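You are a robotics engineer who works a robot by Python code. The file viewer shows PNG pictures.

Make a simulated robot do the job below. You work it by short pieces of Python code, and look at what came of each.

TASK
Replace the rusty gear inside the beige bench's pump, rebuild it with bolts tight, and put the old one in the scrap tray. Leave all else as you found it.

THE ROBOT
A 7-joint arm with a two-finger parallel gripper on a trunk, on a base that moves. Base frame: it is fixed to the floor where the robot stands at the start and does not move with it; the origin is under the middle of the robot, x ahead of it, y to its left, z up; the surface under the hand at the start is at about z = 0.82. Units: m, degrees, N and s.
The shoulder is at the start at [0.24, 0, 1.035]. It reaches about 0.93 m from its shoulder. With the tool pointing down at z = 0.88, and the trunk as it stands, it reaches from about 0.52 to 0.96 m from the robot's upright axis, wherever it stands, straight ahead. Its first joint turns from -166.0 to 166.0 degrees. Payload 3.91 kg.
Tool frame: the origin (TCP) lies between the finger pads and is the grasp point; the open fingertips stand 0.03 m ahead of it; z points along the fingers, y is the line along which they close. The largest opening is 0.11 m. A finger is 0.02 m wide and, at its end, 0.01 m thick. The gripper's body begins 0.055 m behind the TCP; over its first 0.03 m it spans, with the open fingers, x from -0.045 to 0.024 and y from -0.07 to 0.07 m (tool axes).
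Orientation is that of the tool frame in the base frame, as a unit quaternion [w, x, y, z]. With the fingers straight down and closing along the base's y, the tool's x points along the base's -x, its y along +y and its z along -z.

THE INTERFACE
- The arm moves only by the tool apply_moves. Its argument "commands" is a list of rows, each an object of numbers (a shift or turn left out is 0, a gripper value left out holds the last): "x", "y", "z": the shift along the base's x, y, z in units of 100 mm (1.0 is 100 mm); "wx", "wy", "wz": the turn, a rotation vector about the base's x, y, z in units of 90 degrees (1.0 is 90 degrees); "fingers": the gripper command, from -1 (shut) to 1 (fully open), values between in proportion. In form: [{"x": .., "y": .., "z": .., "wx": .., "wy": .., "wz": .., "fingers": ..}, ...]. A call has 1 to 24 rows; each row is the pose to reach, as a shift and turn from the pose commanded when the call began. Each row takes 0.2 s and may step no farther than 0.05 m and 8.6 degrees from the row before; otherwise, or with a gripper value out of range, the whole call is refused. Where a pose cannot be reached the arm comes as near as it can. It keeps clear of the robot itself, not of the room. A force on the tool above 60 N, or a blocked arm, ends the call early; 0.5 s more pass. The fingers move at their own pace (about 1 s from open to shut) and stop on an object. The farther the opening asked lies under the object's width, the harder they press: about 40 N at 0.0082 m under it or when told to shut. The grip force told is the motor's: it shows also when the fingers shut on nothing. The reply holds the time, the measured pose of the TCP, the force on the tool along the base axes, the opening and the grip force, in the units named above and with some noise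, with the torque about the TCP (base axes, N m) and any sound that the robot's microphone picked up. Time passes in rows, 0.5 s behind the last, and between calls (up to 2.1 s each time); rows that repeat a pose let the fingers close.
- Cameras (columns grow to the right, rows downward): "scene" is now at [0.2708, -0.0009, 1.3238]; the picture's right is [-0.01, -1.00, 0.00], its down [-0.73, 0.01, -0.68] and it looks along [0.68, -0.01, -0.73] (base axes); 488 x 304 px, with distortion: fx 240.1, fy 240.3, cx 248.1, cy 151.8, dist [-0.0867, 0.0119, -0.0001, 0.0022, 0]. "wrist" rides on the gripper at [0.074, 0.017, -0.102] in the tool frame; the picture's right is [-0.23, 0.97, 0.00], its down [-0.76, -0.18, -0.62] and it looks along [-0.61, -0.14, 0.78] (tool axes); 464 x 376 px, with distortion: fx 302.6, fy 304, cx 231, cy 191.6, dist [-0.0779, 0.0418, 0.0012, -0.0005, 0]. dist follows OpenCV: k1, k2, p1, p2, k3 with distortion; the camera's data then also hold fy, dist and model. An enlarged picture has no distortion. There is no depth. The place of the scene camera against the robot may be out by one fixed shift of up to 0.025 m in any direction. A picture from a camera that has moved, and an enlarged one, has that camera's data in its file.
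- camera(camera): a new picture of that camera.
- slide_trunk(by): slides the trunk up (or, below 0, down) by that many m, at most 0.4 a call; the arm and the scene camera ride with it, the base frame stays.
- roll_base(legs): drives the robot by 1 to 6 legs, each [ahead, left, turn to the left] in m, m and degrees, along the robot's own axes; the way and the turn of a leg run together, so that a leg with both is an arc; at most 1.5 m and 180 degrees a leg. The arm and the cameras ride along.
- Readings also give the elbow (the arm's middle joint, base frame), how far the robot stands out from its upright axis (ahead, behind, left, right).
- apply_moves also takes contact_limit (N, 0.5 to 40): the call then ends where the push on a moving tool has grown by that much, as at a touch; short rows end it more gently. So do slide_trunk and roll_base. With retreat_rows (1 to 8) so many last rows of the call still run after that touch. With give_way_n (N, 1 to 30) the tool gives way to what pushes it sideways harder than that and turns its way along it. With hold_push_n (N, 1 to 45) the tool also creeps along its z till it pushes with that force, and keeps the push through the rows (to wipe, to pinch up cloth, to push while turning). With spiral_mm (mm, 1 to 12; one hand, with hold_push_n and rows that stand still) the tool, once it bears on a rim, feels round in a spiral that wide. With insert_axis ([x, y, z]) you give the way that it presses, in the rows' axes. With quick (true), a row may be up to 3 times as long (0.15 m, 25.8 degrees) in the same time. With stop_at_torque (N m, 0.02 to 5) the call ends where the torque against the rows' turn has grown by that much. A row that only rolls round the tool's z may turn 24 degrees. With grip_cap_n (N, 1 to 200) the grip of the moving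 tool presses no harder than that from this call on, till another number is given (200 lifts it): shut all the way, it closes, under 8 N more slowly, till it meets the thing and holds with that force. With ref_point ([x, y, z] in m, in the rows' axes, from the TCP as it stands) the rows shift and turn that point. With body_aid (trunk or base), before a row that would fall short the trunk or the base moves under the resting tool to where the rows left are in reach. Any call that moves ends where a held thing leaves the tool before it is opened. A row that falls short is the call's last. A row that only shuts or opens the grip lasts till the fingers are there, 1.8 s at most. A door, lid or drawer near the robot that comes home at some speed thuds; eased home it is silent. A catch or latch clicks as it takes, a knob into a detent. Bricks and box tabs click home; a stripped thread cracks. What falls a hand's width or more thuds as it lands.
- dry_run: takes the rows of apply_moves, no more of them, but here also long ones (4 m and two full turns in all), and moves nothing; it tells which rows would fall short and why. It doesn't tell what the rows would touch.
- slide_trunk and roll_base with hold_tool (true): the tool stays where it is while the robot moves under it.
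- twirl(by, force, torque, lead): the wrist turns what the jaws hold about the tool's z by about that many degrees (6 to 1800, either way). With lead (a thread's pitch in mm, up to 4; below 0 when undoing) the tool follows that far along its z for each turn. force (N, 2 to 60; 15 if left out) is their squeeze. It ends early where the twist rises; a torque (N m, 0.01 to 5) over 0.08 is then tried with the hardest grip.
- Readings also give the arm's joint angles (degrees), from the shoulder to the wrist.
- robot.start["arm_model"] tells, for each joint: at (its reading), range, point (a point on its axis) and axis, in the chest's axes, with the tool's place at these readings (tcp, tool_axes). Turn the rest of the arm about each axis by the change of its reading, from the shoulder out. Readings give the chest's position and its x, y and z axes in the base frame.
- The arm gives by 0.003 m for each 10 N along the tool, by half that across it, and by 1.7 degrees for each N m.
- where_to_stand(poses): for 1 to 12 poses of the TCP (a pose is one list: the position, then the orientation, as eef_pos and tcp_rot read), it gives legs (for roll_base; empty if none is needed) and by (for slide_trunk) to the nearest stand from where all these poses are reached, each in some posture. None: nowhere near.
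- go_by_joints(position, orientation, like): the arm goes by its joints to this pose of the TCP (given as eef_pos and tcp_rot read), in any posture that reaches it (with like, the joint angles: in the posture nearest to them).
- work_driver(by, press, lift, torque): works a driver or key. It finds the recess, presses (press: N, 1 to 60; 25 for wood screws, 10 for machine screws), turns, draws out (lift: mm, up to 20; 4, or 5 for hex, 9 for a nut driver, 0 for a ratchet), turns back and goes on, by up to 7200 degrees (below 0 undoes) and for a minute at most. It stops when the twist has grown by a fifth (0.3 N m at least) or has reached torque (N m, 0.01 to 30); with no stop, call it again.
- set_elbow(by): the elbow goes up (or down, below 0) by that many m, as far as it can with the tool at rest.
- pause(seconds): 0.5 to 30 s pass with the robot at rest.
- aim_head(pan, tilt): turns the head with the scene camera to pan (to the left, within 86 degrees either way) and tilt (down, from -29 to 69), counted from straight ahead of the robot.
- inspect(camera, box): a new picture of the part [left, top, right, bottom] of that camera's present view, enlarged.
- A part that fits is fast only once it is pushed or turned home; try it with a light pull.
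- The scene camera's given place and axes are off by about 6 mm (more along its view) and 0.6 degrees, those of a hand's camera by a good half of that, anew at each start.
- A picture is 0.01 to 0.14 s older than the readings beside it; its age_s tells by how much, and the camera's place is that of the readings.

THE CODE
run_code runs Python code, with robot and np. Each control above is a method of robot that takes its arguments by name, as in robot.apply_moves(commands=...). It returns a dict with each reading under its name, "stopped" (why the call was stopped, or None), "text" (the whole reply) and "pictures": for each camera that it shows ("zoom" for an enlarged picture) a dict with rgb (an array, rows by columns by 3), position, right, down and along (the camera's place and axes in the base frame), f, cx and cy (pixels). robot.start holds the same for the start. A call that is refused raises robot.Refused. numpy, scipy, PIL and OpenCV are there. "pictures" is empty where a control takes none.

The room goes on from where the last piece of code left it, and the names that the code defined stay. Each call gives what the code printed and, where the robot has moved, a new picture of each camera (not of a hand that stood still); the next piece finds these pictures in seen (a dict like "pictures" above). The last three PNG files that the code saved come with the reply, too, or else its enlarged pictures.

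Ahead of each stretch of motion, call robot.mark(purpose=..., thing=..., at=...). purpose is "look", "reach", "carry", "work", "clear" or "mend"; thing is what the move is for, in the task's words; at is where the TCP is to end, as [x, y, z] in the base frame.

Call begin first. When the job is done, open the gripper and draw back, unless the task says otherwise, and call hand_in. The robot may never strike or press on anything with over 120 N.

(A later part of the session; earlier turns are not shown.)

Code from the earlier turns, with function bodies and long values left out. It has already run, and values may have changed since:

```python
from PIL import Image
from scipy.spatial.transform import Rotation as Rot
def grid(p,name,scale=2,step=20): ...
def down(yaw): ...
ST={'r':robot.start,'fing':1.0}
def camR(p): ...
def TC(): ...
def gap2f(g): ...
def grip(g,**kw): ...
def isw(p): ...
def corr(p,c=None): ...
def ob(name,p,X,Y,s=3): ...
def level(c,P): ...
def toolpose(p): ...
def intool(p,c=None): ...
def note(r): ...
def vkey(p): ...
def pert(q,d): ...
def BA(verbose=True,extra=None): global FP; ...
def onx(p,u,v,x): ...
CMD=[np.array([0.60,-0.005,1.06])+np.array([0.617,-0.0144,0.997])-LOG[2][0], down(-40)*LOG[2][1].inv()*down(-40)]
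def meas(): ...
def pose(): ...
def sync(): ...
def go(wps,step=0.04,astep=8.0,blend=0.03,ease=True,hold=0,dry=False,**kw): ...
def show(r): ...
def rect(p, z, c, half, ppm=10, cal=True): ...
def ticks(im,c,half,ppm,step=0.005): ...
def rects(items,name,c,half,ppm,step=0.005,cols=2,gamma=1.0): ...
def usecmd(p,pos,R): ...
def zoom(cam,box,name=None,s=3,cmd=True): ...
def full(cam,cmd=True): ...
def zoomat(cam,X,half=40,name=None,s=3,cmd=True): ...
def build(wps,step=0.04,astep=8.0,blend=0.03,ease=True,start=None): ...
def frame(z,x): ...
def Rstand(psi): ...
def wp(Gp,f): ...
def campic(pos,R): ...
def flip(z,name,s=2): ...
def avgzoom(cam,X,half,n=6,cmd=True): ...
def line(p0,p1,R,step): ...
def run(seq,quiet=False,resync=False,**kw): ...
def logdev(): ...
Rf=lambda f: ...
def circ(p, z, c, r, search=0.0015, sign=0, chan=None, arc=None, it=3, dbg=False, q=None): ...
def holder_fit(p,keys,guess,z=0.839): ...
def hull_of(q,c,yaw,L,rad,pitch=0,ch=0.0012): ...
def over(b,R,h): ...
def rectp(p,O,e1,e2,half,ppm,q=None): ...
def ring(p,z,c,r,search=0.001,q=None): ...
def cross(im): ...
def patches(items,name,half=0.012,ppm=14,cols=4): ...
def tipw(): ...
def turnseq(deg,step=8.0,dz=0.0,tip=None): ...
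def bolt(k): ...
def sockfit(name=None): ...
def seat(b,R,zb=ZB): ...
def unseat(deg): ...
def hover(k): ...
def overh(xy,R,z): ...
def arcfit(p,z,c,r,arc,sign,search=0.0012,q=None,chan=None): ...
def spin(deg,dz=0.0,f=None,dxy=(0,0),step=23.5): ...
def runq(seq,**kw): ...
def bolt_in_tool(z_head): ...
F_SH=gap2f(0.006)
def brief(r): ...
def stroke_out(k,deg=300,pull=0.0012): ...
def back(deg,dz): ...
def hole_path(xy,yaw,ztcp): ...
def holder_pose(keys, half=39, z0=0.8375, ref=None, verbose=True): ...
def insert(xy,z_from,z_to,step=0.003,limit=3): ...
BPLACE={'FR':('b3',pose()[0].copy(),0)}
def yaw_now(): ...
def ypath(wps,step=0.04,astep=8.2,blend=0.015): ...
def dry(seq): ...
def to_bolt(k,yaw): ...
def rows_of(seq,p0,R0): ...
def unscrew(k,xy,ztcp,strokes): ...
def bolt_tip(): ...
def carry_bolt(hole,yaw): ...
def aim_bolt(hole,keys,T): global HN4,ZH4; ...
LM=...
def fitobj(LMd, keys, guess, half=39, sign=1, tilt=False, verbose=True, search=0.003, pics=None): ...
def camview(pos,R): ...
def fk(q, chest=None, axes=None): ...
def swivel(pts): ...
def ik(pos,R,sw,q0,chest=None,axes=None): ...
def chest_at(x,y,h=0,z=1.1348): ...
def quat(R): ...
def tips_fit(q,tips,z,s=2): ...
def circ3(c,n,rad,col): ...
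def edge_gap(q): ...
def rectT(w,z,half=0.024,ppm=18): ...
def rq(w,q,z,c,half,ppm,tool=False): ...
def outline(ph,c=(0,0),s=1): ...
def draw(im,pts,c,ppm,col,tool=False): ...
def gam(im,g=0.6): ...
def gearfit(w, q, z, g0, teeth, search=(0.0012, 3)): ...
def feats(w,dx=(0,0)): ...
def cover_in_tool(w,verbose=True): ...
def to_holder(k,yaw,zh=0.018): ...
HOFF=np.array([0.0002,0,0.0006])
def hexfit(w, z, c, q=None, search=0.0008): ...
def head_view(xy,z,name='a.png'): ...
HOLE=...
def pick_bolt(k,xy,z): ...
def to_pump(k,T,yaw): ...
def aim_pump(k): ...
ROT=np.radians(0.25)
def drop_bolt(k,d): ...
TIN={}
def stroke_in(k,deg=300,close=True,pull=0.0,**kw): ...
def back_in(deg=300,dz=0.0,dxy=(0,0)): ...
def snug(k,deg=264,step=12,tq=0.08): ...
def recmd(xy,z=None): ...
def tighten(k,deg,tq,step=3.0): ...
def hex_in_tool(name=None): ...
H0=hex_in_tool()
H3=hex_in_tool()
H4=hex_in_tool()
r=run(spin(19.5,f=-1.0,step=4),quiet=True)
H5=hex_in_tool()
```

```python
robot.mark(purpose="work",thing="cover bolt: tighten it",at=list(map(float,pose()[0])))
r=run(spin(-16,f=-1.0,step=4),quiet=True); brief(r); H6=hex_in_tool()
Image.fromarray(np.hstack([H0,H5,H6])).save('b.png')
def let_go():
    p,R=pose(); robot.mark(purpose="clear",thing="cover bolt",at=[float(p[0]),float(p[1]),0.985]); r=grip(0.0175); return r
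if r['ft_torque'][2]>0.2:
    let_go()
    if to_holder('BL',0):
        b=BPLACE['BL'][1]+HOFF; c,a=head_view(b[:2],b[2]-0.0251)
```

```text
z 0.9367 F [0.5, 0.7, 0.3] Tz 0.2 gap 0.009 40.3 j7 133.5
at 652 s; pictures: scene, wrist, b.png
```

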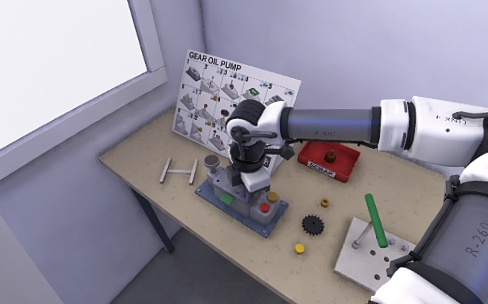

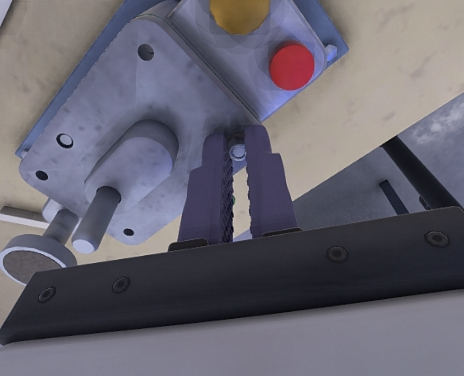

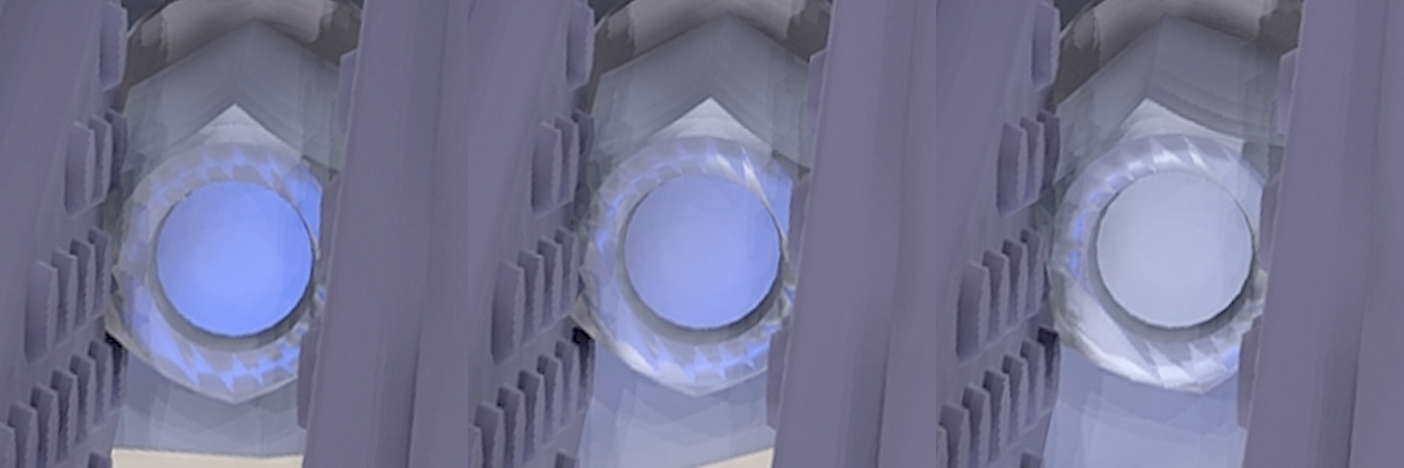

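```python
let_go()
if to_holder('BL',0):
    b=BPLACE['BL'][1]+HOFF; c,a=head_view(b[:2],b[2]-0.0251)
```

```text
t 652.6 p [ 0.584  -0.0776  0.9367] ypr [150.34  -0.58  -0.04] dev [ 0.6  1.8 -0. ] [-0.04 -0.58  0.42] F [-0.5, 0.4, 0.1] T [0.02, -0.01, -0.03] gap 0.0182 0.1
   | mean force: [0.28, 0.33, -0.11] | joints allow a turn about the tool's z of: [40.0, -300.0]
30 rows: every row is in reach
t 659.6 p [ 0.6623 -0.4823  0.9081] ypr [ 0.12  0.23 -0.46] dev [-0.   3.7 -0.9] [-0.46  0.23  0.11] F [0.6, -0.1, 0.0] T [0.0, -0.01, 0.01] gap 0.0182 0.2
   | joints allow a turn about the tool's z of: [310.0, -30.0]
  mean dev n=9 [-0.42  2.48 -0.8 ] [ 0.23  0.1  -0.11]
[84.7, 88.9, -93.2, 123.9, -92.8, 88.4, -140.7] [0.3629, -0.6837, 1.129]
  head [ 0.6624 -0.4878] [ 0.13 -1.71] flat normal 35
at 660 s; pictures: scene, wrist, a.png
```

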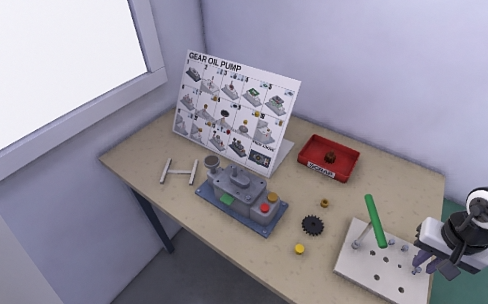

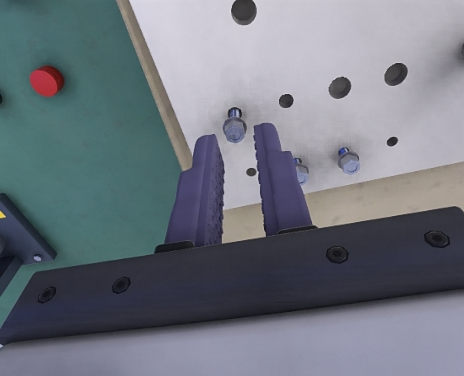

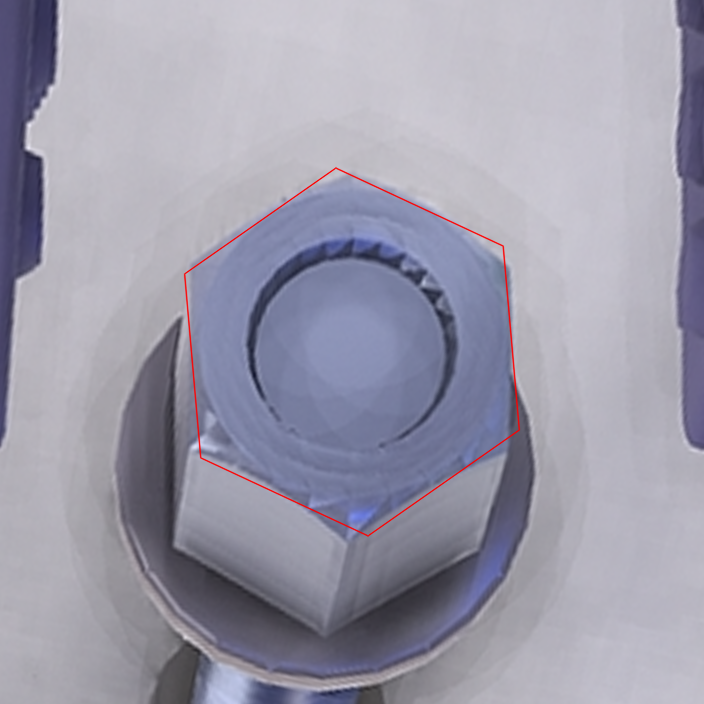

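```python
T=pick_bolt('BL',c+[-0.0004,0.0001],0.8910)
if T is not None and to_pump('BL',T,62):
    d,T=aim_pump('BL')
```

```text
t 660.9 p [ 0.6614 -0.4854  0.8908] ypr [ 0.    0.23 -0.46] dev [-0.6  2.3 -0.2] [-0.46  0.23  0.  ] F [0.0, 0.0, -0.5] T [-0.02, 0.02, 0.0] gap 0.0182 0.1
   | joints allow a turn about the tool's z of: [320.0, -30.0]
t 661.7 p [ 0.6611 -0.4849  0.8909] ypr [ 0.    0.23 -0.46] dev [-0.9  2.8 -0.1] [-0.46  0.23  0.  ] F [1.1, -0.6, -0.3] T [0.01, -0.02, 0.02] gap 0.0089 40.0
   | mean force: [-0.34, 0.13, 0.16] | joints allow a turn about the tool's z of: [320.0, -30.0]
t 663.1 p [ 0.6618 -0.4849  0.915 ] ypr [ 0.    0.23 -0.46] dev [-0.2  2.8 -0. ] [-0.46  0.23  0.  ] F [0.2, 0.2, 0.7] T [-0.01, -0.03, -0.01] gap 0.0089 39.8
   | joints allow a turn about the tool's z of: [310.0, -30.0]
  head [0.98 0.2 ] ztip 0.0598 tip [-0.8   0.32] 43.1
18 rows: every row is in reach
t 667.1 p [0.6449 0.0213 0.9669] ypr [62.01 -0.28 -0.24] dev [-0.4  3.4 -0.6] [-0.24 -0.28  0.01] F [-0.4, 0.0, 0.0] T [-0.01, 0.0, 0.0] gap 0.0087 40.1
   | joints allow a turn about the tool's z of: [320.0, -20.0]
  mean dev n=10 [-0.41  2.56 -0.79] [ 0.25  0.1  -0.1 ]
[7.6, 98.0, -91.1, 104.3, -82.7, 87.3, -145.4] [0.6506, -0.339, 1.1852]
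  head [1.14 0.2 ] ztip 0.0601 tip [-0.92  0.25] 45.5
  hole [-0.25 -0.82] miss [-0.37 -0.9 ] height 0.0037
at 667 s; pictures: scene, wrist, b.png, a.png
```

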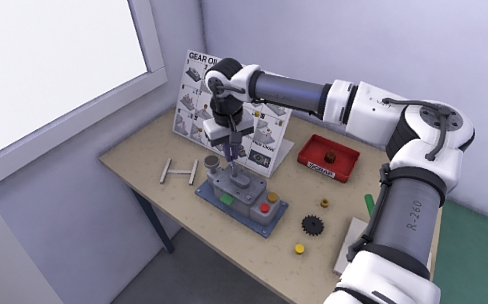

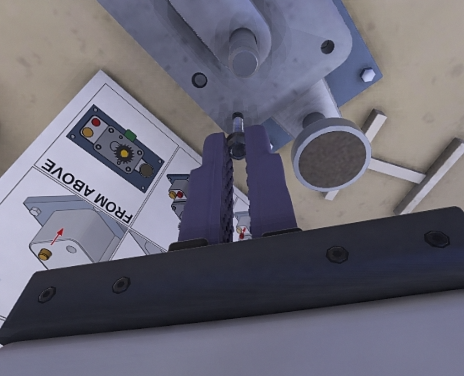

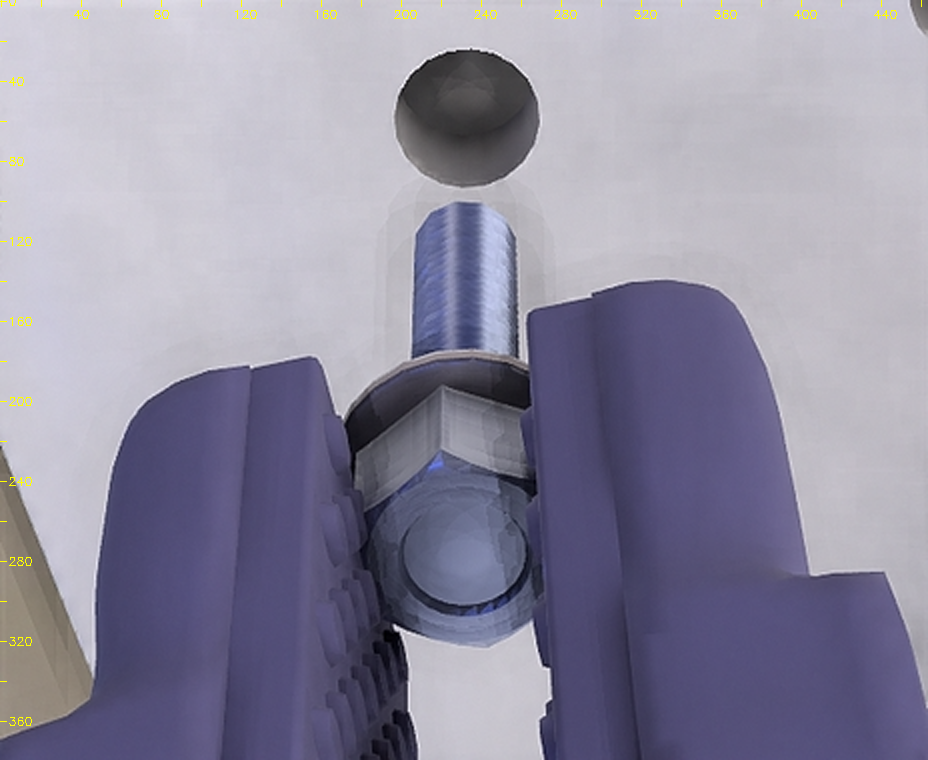

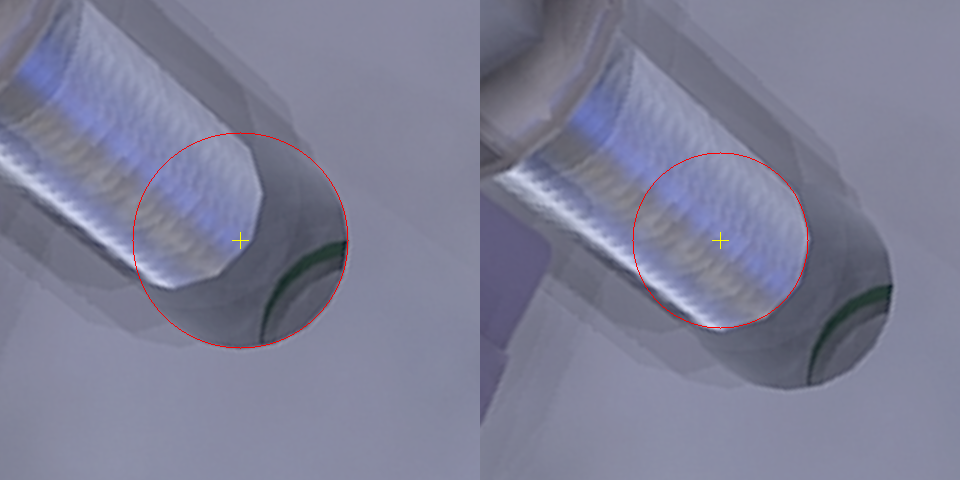

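```python
def drop_bolt(k,d,T):
    p,R=pose(); v=HOLE[k]-[0.6141,-0.030]; xy=p[:2]+d+ROT*np.array([-v[1],v[0]])
    r=insert(xy,p[2],0.8795+T[2],step=0.003,limit=3); zt=pose()[0][2]-T[2]; print('  tip z',round(zt,4)); return zt<0.8835
def first_stroke(k,T):
    robot.mark(purpose="work",thing="cover bolt: screw it in",at=[*map(float,HOLE[k]),0.937])
    p,R=pose(); e=np.r_[T[:2]*0.8,0]; c=p+R.apply(e); sq=[]
    for a,Ra,f in spin(-300,dz=-300/360e3,f=F_SH): sq.append((np.r_[(c-Ra.apply(e))[:2],a[2]],Ra,f))
    a,Ra,_=sq[-1]; sq+=[(a+[0,0,0.0014],Ra,F_SH)]*3
    r=runq(sq,quiet=True); brief(r); TIN[k]=300
    F=np.array(r['mean force']); ax=c[:2]+F[:2]*0.00010; print('  axis',ax.round(4))
    return F[2]<-1.5,ax
if drop_bolt('BL',d,T):
    ok,ax=first_stroke('BL',T); print(ok,pose()[0])
w=zoomat('wrist',pose()[0]+[0,0,-0.03],45,'a.png',2)
```

```text
t 670.0 p [0.644  0.0214 0.9414] ypr [62.01 -0.26  0.02] dev [-0.7  4.2  0. ] [ 0.02 -0.26  0.01] F [-0.2, 2.3, -2.2] T [0.02, 0.0, 0.02] gap 0.0087 40.1
   | joints allow a turn about the tool's z of: [320.0, -20.0] | stopped in row 11: the force on the tool changed by as much as was asked; the commanded pose now lies on the row's line, as far along as the tool got
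  tip z 0.8813
  z 0.9409 F [-0.63, 3.28, -5.02] Tz 0.01 gap 0.0093 13.8 j7 152.6  
  axis [0.6448 0.0183]
True [0.6454 0.0174 0.942 ]
at 673 s; pictures: scene, wrist, a.png
```

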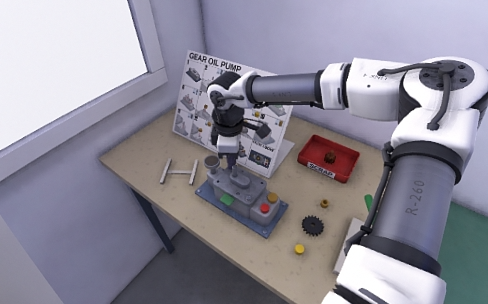

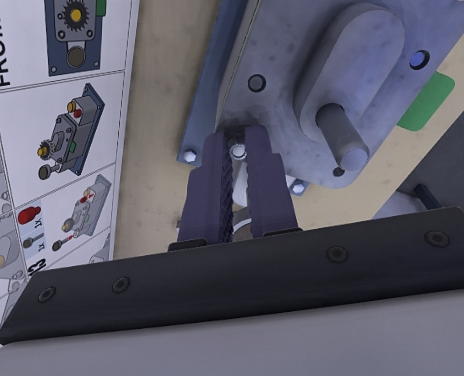

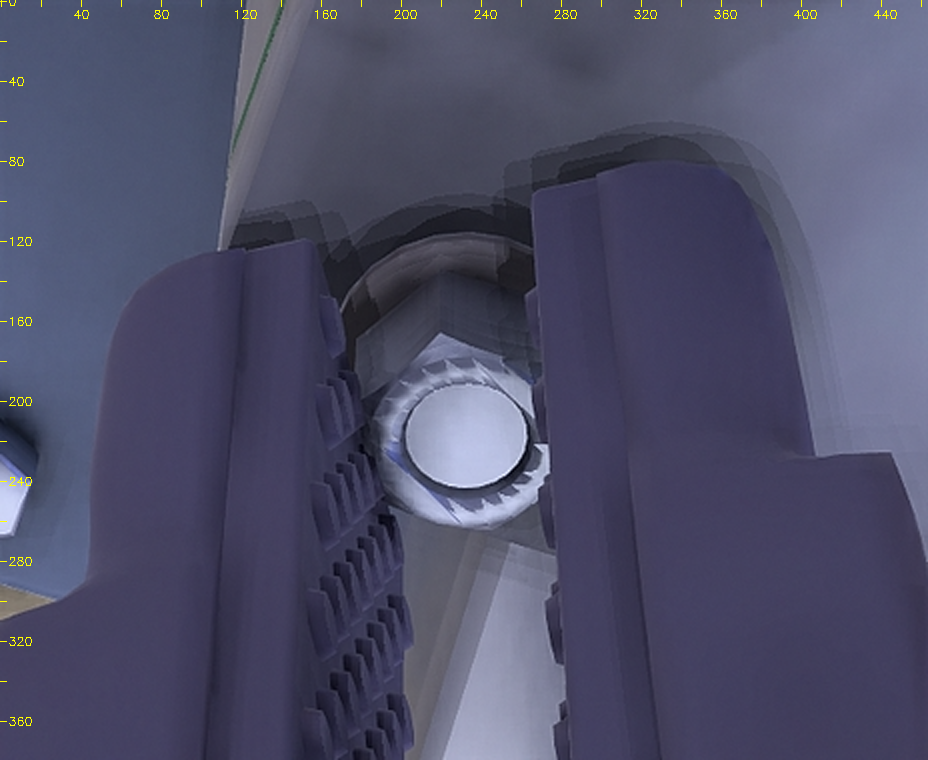

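```python
def lag():
    p,R=pose(); w=avgzoom('wrist',p+[0,0,-0.026],39,n=2); qt=intool(w)
    return gam(rq(w,qt,0.0252,[0,0],0.009,26,True),0.6)
def run_down(k,ax,final=272):
    p,R=pose(); back_in(300,0.9397-p[2],ax-p[:2])
    for i in range(3):
        r=stroke_in(k,300)
        if r['stopped'] or not 0.008<r['finger_gap']<0.0102: return r
        back_in(300,0)
    p,R=pose(); A=np.r_[np.arange(1,10)*23.5]; A=np.r_[A,np.linspace(A[-1],final,7)[1:]]
    sq=[(p,R,-1.0)]+[(p+[0,0,-min(a,230)/360e3],Rot.from_euler('z',-a,degrees=True)*R,-1.0) for a in A]
    r=runq(sq,quiet=True); TIN[k]+=final; brief(r); print('  total',TIN[k]); return r
r=run_down('BL',ax); HB=lag(); Image.fromarray(np.hstack([H0,H6,HB])).save('a.png')
```

```text
z 0.9405 F [0.4, 0.8, 0.2] Tz 0.01 gap 0.0089 25.2 j7 153.0  
  z 0.9396 F [0.8, -1.0, 0.0] Tz 0.0 gap 0.0092 12.7 j7 153.3  
  z 0.9386 F [0.7, 0.4, -0.1] Tz 0.01 gap 0.009 24.5 j7 153.2  
  z 0.9385 F [0.6, 0.8, 0.5] Tz -0.01 gap 0.0087 40.4 j7 125.3  
  total 1472.0
at 703 s; pictures: scene, wrist, a.png
```

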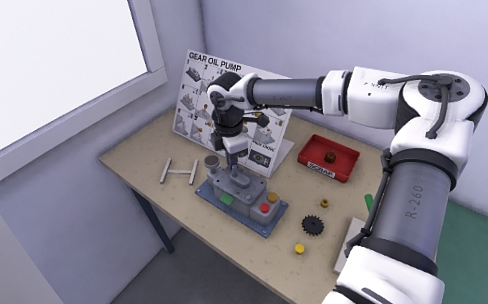

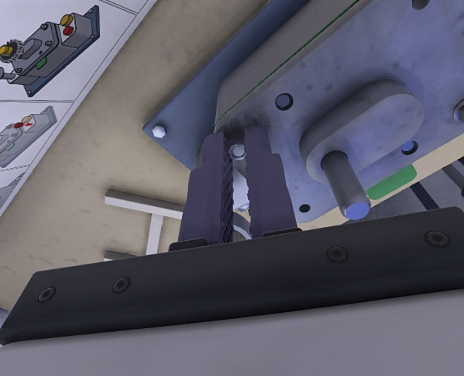

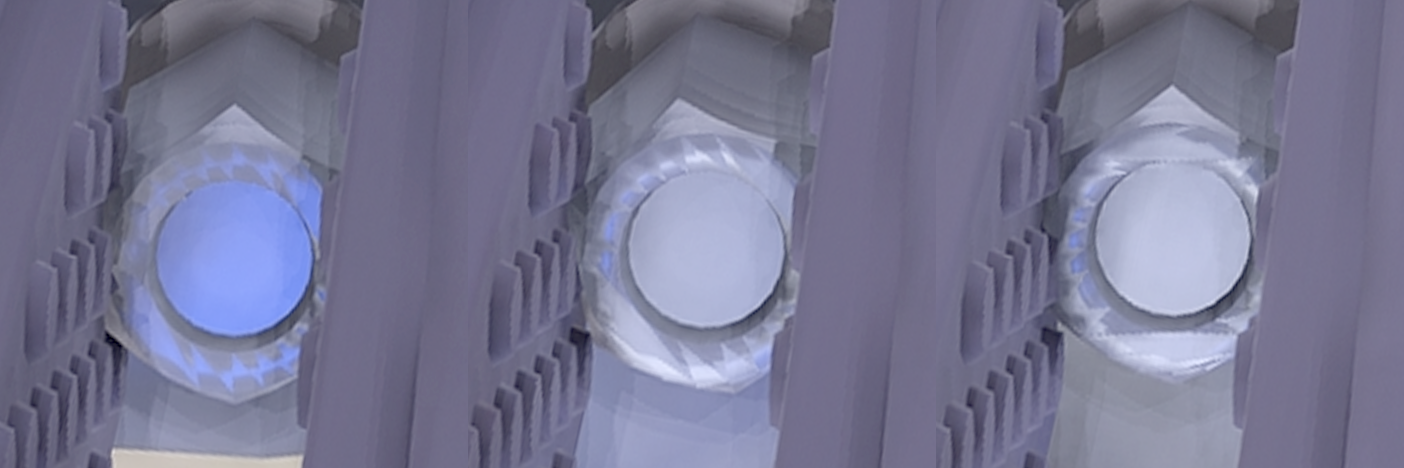

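```python
def snug_tight(k,deg=240,close=True):
    p,R=pose(); y0=yaw_now()
    sq=([(p,R,-1.0)] if close else [])+spin(-deg,dz=-0.0003,f=-1.0,step=12)
    r=run(sq,quiet=True,stop_at_torque=0.09); recmd(p[:2],p[2]-0.0002); brief(r); TIN[k]+=(y0-yaw_now()); print('  turned',round(y0-yaw_now(),1),'total',round(TIN[k]))
    if not r['stopped']: return r,False
    if r['joint angles'][6]>134: return r,False
    r=run(spin(-34,f=-1.0,step=5),quiet=True); TIN[k]+=34; brief(r); return r,True
back_in(240,-0.0008)
r,ok=snug_tight('BL'); HB=lag(); Image.fromarray(np.hstack([H0,H6,HB])).save('a.png')
```

```text
z 0.9354 F [-0.4, 0.5, 0.3] Tz -0.04 gap 0.0086 40.2 j7 -44.5 stopped in row 8: the torque grew by the amount asked; the commanded pose is now the measured one 
  turned 69.0 total 1541
  z 0.9349 F [1.3, 1.5, 0.1] Tz 0.25 gap 0.009 40.0 j7 -11.3
at 710 s; pictures: scene, wrist, a.png
```

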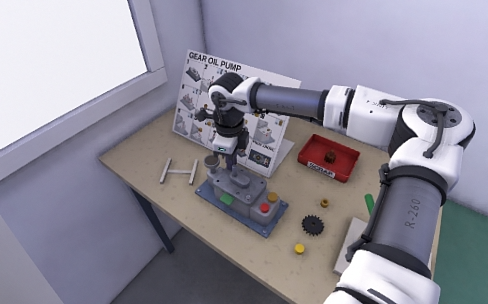

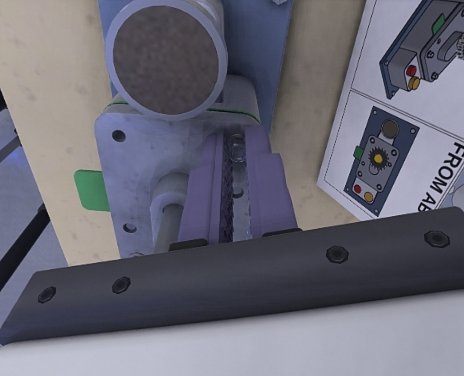

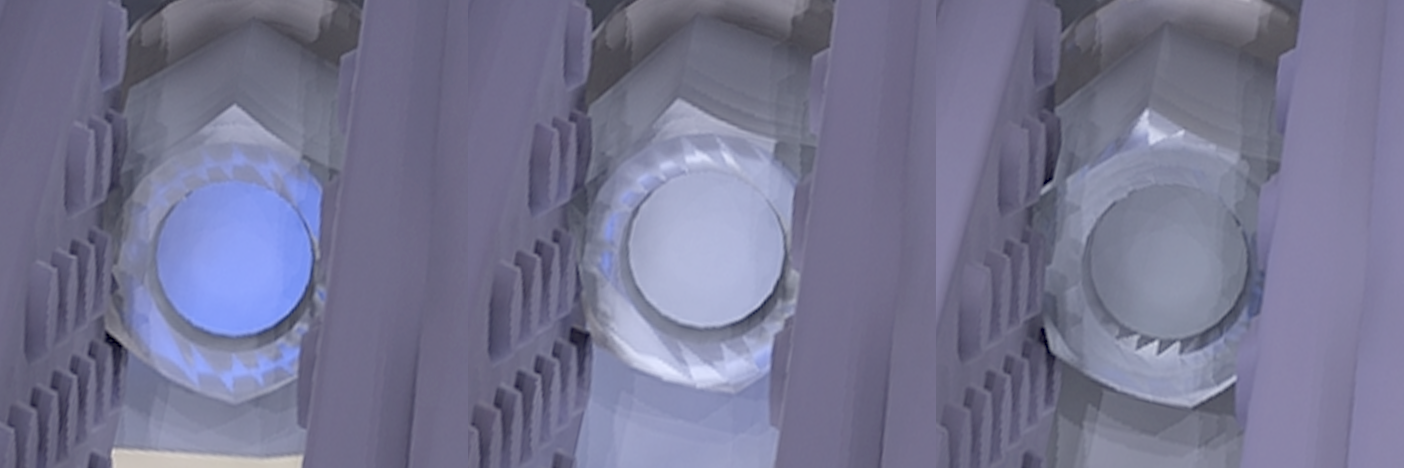

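```python
let_go()
if to_holder('BR',0):
    b=BPLACE['BR'][1]+HOFF; c,a=head_view(b[:2],b[2]-0.0251)
```

```text
t 710.6 p [0.6449 0.0218 0.9351] ypr [-72.85   0.16   0.55] dev [ 0.2  3.5 -0.4] [0.55 0.16 0.2 ] F [-0.1, -0.4, -0.1] T [-0.01, -0.03, 0.0] gap 0.0175 0.1
   | mean force: [0.03, 0.02, -0.01] | joints allow a turn about the tool's z of: [190.0, -160.0]
18 rows: every row is in reach
t 714.7 p [ 0.7061 -0.4503  0.9022] ypr [ 0.34  0.69 -0.  ] dev [0.1 2.8 0.5] [0.   0.69 0.34] F [-0.1, -0.5, -0.1] T [0.01, 0.0, 0.0] gap 0.0175 0.1
   | joints allow a turn about the tool's z of: [310.0, -30.0]
  mean dev n=11 [-0.37  2.59 -0.67] [ 0.22  0.15 -0.12]
[75.3, 87.4, -93.0, 117.6, -93.4, 89.1, -137.8] [0.4206, -0.6661, 1.1216]
  head [ 0.7055 -0.4548] [-0.55 -1.71] flat normal 25
at 715 s; pictures: scene, wrist, a.png
```

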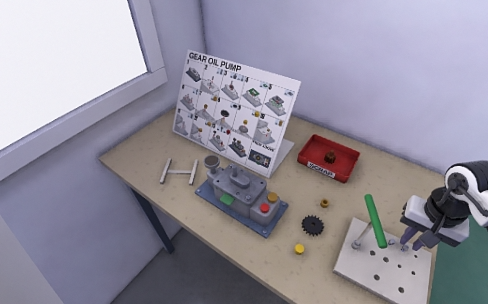

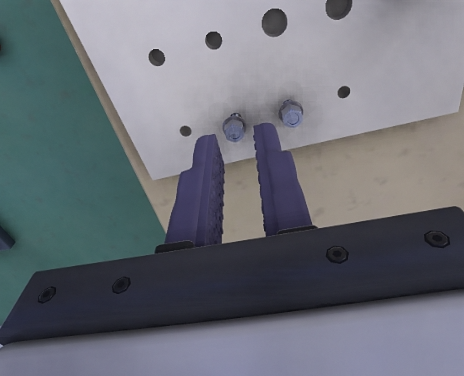

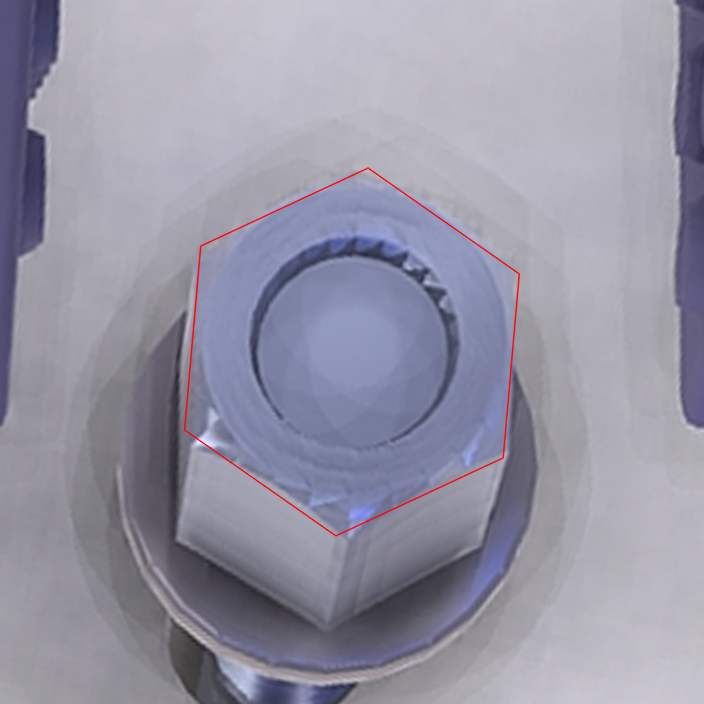

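```python
def fkpose():
    _,_,tp,tR,_=fk(ST['r']['joint angles']); return tp,tR
tp,tR=fkpose(); print((tp-CMD[0])*1000,np.degrees((tR*CMD[1].inv()).as_rotvec()))
def refix(wt=0.6):
    tp,tR=fkpose(); e=wt*(tR*CMD[1].inv()).as_rotvec()+(1-wt)*(meas()[1]*CMD[1].inv()).as_rotvec(); CMD[1]=Rot.from_rotvec(e)*CMD[1]; print('  lean',np.degrees(e).round(2))
refix()
b=BPLACE['BR'][1]+HOFF; CMD[0]=CMD[0]+[0,0,0.001]; c,a=head_view(c,b[2]-0.0251)
```

```text
[0.5089 4.8467 1.1881] [-0.1591  0.6095  0.3807]
  lean [-0.1   0.64  0.37]
  head [ 0.7056 -0.455 ] [ 0.05 -0.18] flat normal 25
at 715 s; pictures: a.png
```

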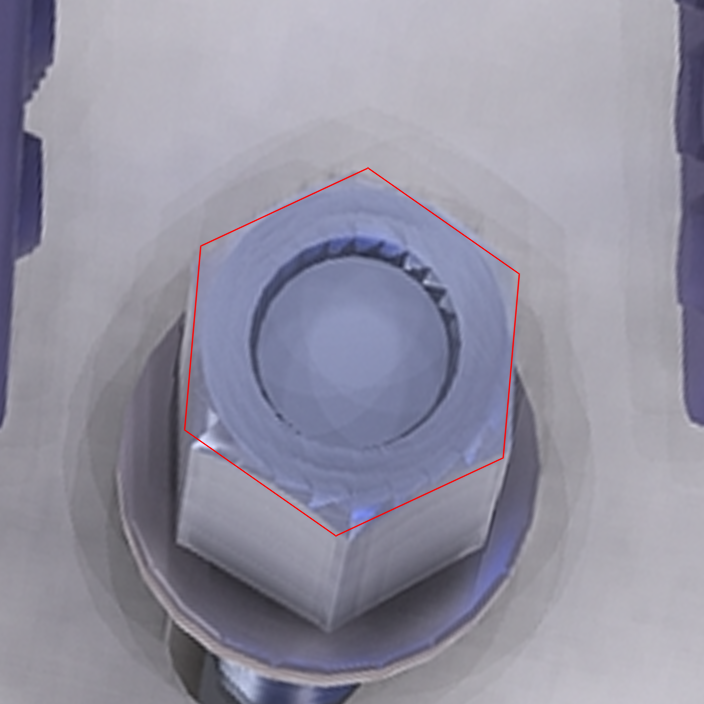

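```python
def pick_bolt(k,xy,z,yaw=0):
    p,_=pose(); R=down(yaw)
    r=run(line(p,np.r_[xy,z+0.009],R,0.006)+line(np.r_[xy,z+0.009],np.r_[xy,z],R,0.0045),contact_limit=4)
    if r['stopped']: return None
    r=grip(0.0)
    if not 0.0083<r['finger_gap']<0.0102: return None
    robot.mark(purpose="carry",thing="cover bolt to its hole in the cover",at=[*map(float,HOLE[k]),0.941])
    r=run(line(pose()[0],np.r_[xy,z+0.024],R,0.006),contact_limit=4)
    if r['stopped']: return None
    T,w=bolt_tip(); grid(w,'b.png',2); return T
T=pick_bolt('BR',c+[-0.0003,0.0001],0.8832)
HOLE['BR']=HOLE['BR']+[-0.0002,-0.001]
if T is not None and to_pump('BR',T,62):
    d,T=aim_pump('BR')
```

```text
t 716.0 p [ 0.7046 -0.4515  0.8827] ypr [-0.23  0.   -0.23] dev [-0.6  3.3 -0.5] [-0.23  0.   -0.23] F [0.5, 0.3, 0.2] T [-0.04, 0.0, -0.03] gap 0.0175 0.0
   | joints allow a turn about the tool's z of: [310.0, -30.0]
t 716.8 p [ 0.7047 -0.4514  0.8827] ypr [-0.23  0.   -0.23] dev [-0.6  3.4 -0.5] [-0.23  0.   -0.23] F [0.6, 1.0, -0.7] T [0.03, -0.01, 0.01] gap 0.009 39.9
   | mean force: [-0.02, 0.35, -0.18] | joints allow a turn about the tool's z of: [310.0, -30.0]
t 718.3 p [ 0.7052 -0.4517  0.9071] ypr [-0.11  0.   -0.23] dev [-0.1  3.2 -0.1] [-0.23  0.   -0.11] F [-0.1, -0.3, 0.2] T [0.0, 0.01, -0.01] gap 0.009 39.5
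   | joints allow a turn about the tool's z of: [310.0, -30.0]
  head [1.06 0.08] ztip 0.06 tip [-0.55 -0.18] 35.8
16 rows: every row is in reach
t 722.0 p [ 0.6438 -0.0772  0.9678] ypr [61.75 -0.45  0.14] dev [-0.4  3.3  0.1] [ 0.14 -0.45 -0.25] F [0.1, -0.5, -0.1] T [-0.03, -0.01, 0.03] gap 0.009 40.3
   | joints allow a turn about the tool's z of: [320.0, -20.0]
  mean dev n=12 [-0.37  2.65 -0.61] [ 0.23  0.11 -0.09]
[23.6, 95.5, -87.8, 117.9, -84.4, 89.4, -147.3] [0.6363, -0.4366, 1.1737]
  head [ 1.06 -0.29] ztip 0.06 tip [-0.55 -0.18] 40.7
  hole [ 0.5  -0.95] miss [ 0.5  -0.95] height 0.004
at 722 s; pictures: scene, wrist, b.png, a.png
```

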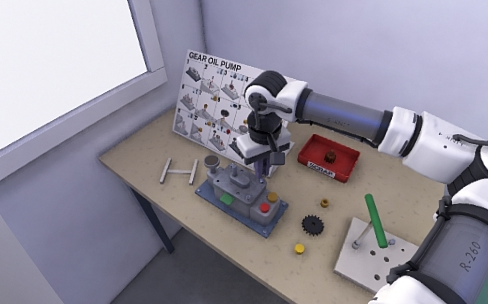

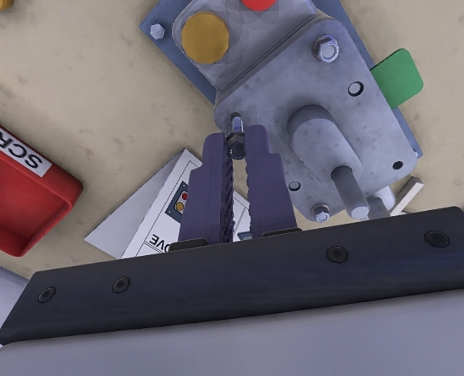

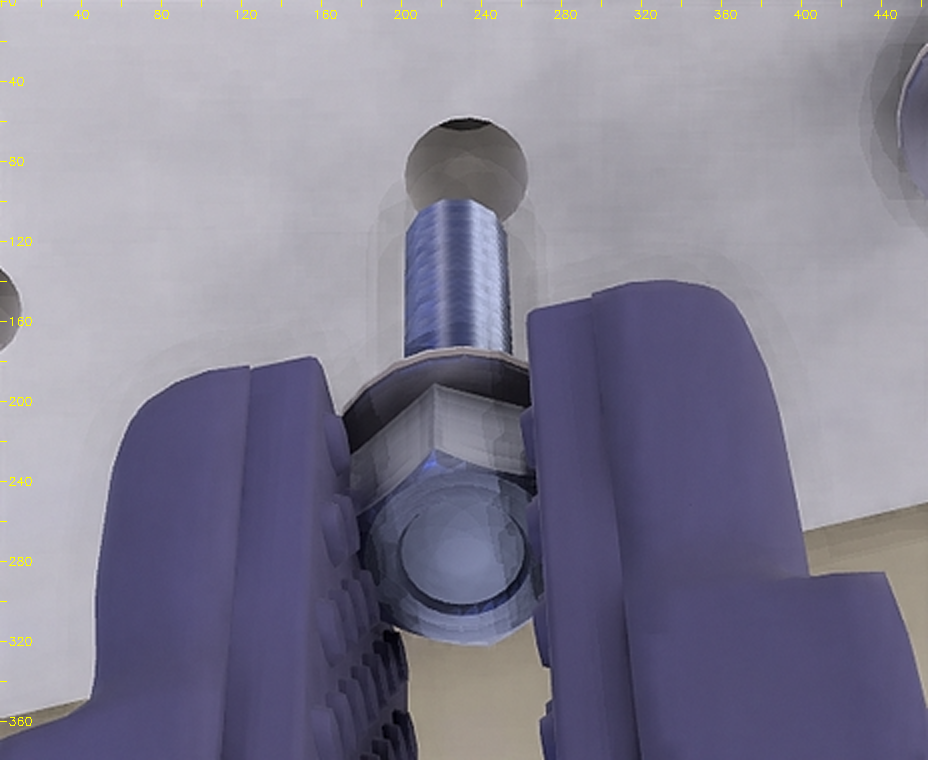

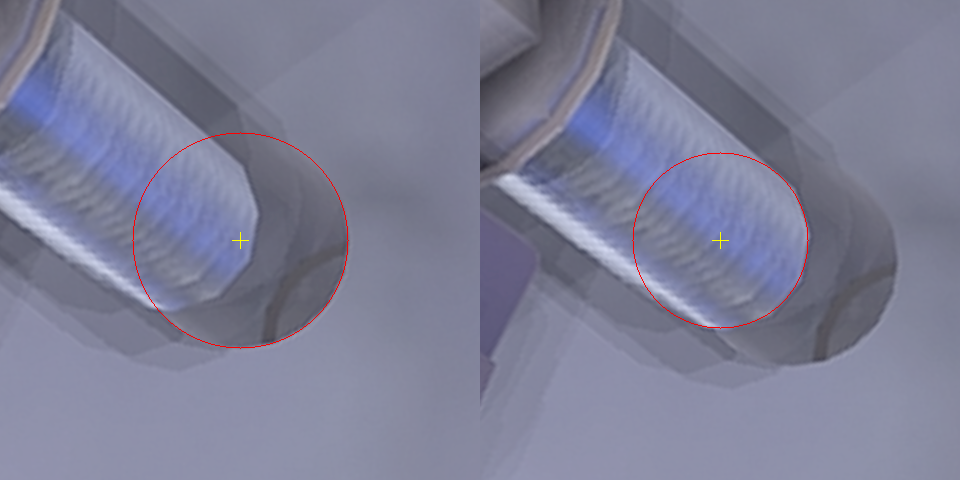

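```python
def last_strokes(k):
    p,R=pose(); y0=yaw_now(); A=np.r_[np.arange(1,9)*23.5]; A=np.r_[A,np.linspace(A[-1],288,9)[1:]]
    sq=[(p,R,-1.0)]+[(p+[0,0,-a/360e3*0.9],Rot.from_euler('z',-a,degrees=True)*R,-1.0) for a in A]
    r=run(sq,quiet=True,stop_at_torque=0.09); dy=y0-yaw_now(); recmd(p[:2],p[2]-dy/360e3*0.9); brief(r); TIN[k]+=dy; print('  turned',round(dy,1),'total',round(TIN[k]))
    if r['stopped'] and r['joint angles'][6]<134:
        r=run(spin(-34,f=-1.0,step=5),quiet=True); TIN[k]+=34; brief(r); return r,True
    if r['stopped']:
        back_in(60,0); p,R=pose(); r=run([(p,R,-1.0)]+spin(-34,f=-1.0,step=5),quiet=True); TIN[k]+=34; brief(r); return r,True
    back_in(180,0); return snug_tight(k,204)
def run_down(k,ax,z=0.9392):
    p,R=pose(); back_in(300,z-p[2],ax-p[:2])
    for i in range(3):
        r=stroke_in(k,300)
        if r['stopped'] or not 0.008<r['finger_gap']<0.0102: return r,False
        back_in(300,0)
    return last_strokes(k)
if drop_bolt('BR',d+[0,0.0003],T):
    ztouch=pose()[0][2]-T[2]
    ok,ax=first_stroke('BR',T)
    if ok:
        r,ok=run_down('BR',ax,ztouch+0.0582); HB=lag(); Image.fromarray(np.hstack([H0,H6,HB])).save('a.png')
```

```text
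t 724.5 p [ 0.645  -0.0777  0.9476] ypr [61.85 -0.37  0.49] dev [-0.   3.4  0. ] [ 0.49 -0.37 -0.15] F [-1.5, 0.8, 0.8] T [0.04, 0.04, 0.05] gap 0.0086 39.7
   | joints allow a turn about the tool's z of: [320.0, -20.0] | stopped in row 10: the force on the tool changed by as much as was asked; the commanded pose now lies on the row's line, as far along as the tool got
  tip z 0.8876
at 724 s; pictures: scene, wrist
```

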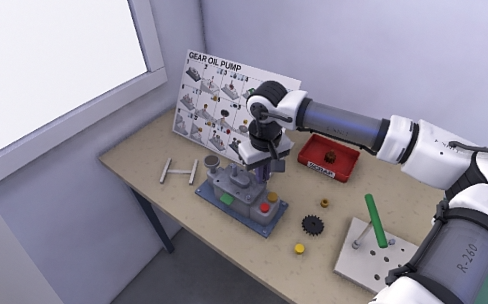

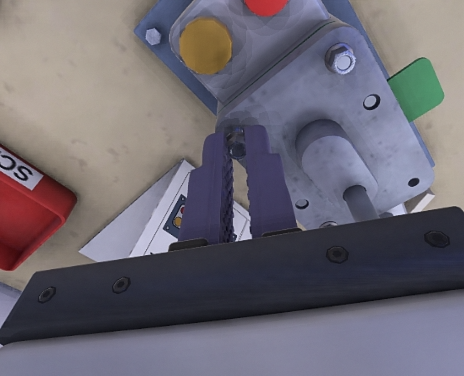

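```python
T,w=bolt_tip(); grid(w,'b.png',2)
p,R=pose(); r=insert(p[:2]+[-0.0003,0.00015],p[2],0.8795+0.06,step=0.002,limit=4); print(pose()[0][2]-0.06)
```

```text
head [ 1.06 -0.2 ] ztip 0.06 tip [-0.8  1.5] 0.7
t 725.8 p [ 0.6439 -0.0778  0.946 ] ypr [61.85 -0.02  0.41] dev [-0.8  3.1  0. ] [ 0.41 -0.02 -0.15] F [-0.2, 0.9, 0.0] T [0.08, 0.0, -0.01] gap 0.0086 40.0
   | joints allow a turn about the tool's z of: [320.0, -20.0] | stopped in row 4: the force on the tool changed by as much as was asked; the commanded pose now lies on the row's line, as far along as the tool got
0.8859594126603125
at 726 s; pictures: scene, wrist, b.png
```

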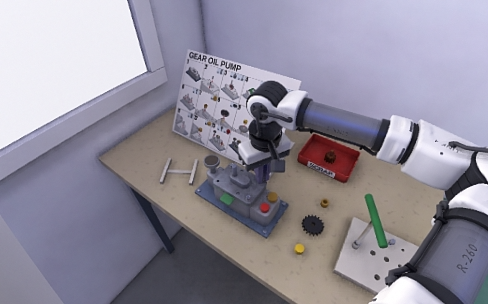

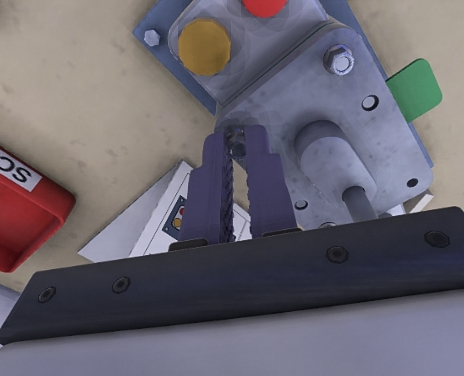

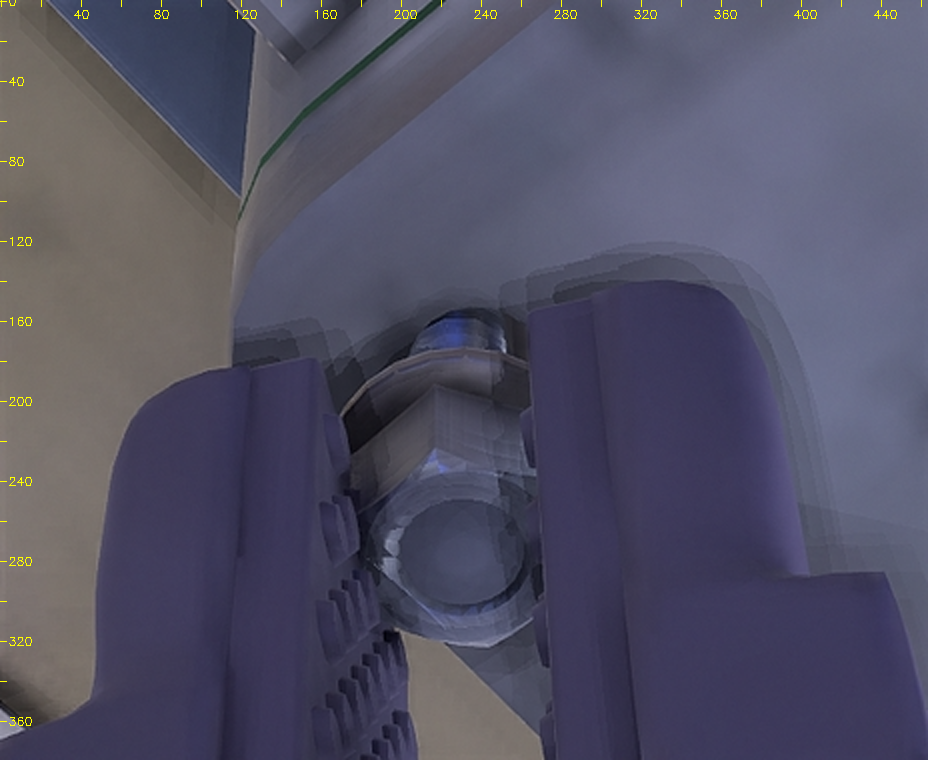

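```python
T2,w=bolt_tip(); grid(w,'b.png',2)
r=note(robot.pause(seconds=0.5)); show(r)
tp,tR=fkpose(); print((tp-CMD[0])*1000,np.degrees((tR*CMD[1].inv()).as_rotvec()))
gC=fitobj(LM,['dF','hFL','dB'],[0.6141,-0.0315,0.0,-0.3])
```

```text
head [1.23 0.12] ztip 0.0602 tip [-0.87  0.2 ] 0.6
t 726.3 p [ 0.644  -0.0777  0.946 ] ypr [61.85 -0.02  0.41] dev [-0.7  3.2  0. ] [ 0.41 -0.02 -0.15] F [0.1, 0.8, -0.4] T [0.04, -0.04, 0.01] gap 0.0086 40.1
   | mean force: [-0.04, 1.25, -0.45]
[-0.2903  4.0986  0.1811] [ 0.4054 -0.0003 -0.1857]
   dF [-0.14 -0.58] 8.82 0.02
   hFL [-0.49 -1.99] 7.01 0.032
   dB [-0.88 -1.32] 8.81 0.018
  fit [ 0.6137 -0.0311 -0.0019 -0.1822] rms 0.136
at 726 s; pictures: scene, wrist, b.png
```

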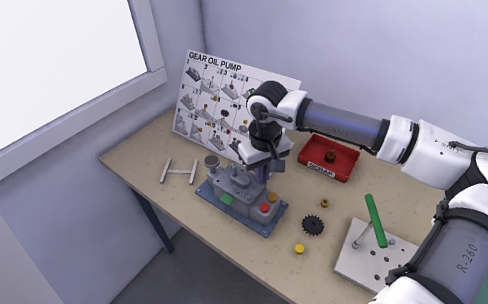

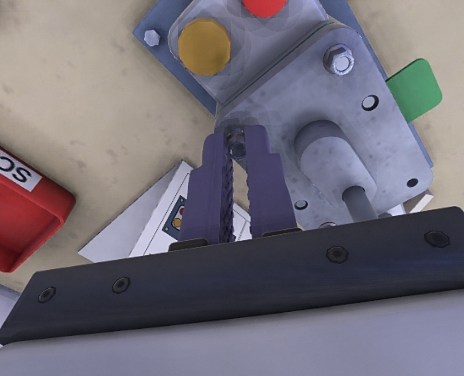

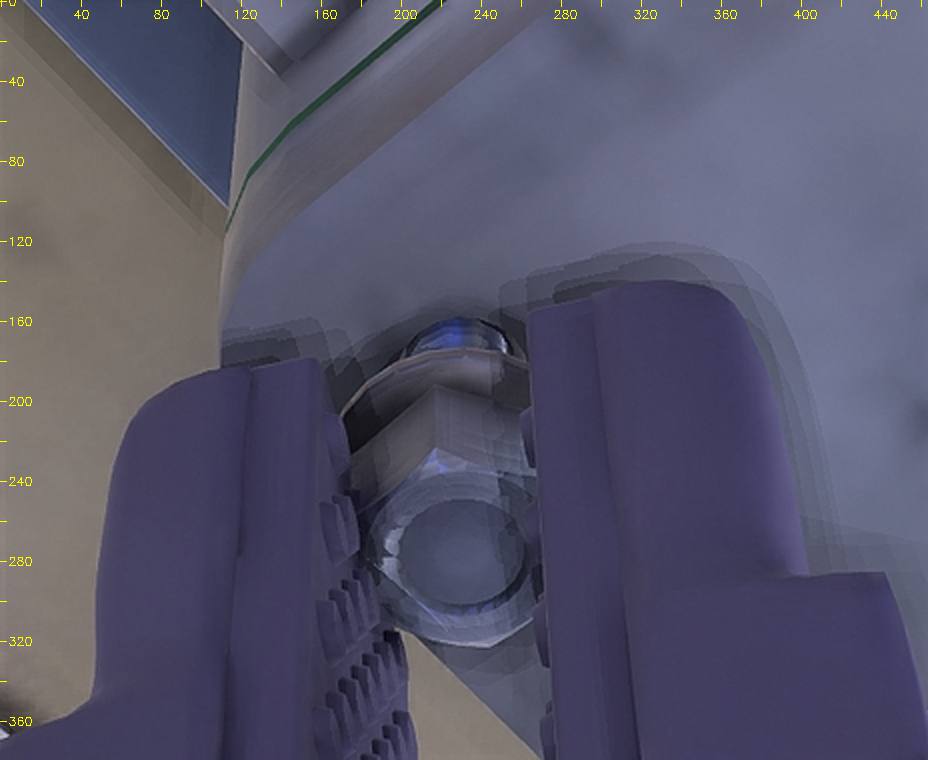

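```python
p,R=pose(); r=insert(p[:2]+[0.0,0.0005],p[2],0.8780+0.06,step=0.002,limit=5); print(pose()[0][2]-0.06)
T2,w=bolt_tip(); grid(w,'b.png',2)
```

```text
t 728.0 p [ 0.6444 -0.0773  0.94  ] ypr [61.85 -0.35  0.08] dev [-0.2  3.1  0. ] [ 0.08 -0.35 -0.15] F [0.4, 1.7, 0.1] T [0.07, 0.0, 0.01] gap 0.0086 40.3
   | joints allow a turn about the tool's z of: [320.0, -20.0] | stopped in row 5: the force on the tool changed by as much as was asked; the commanded pose now lies on the row's line, as far along as the tool got
0.880036374817377
  head [0.57 0.29] ztip 0.0592 tip [-0.58 -0.78] 1.4
at 728 s; pictures: scene, wrist, b.png
```

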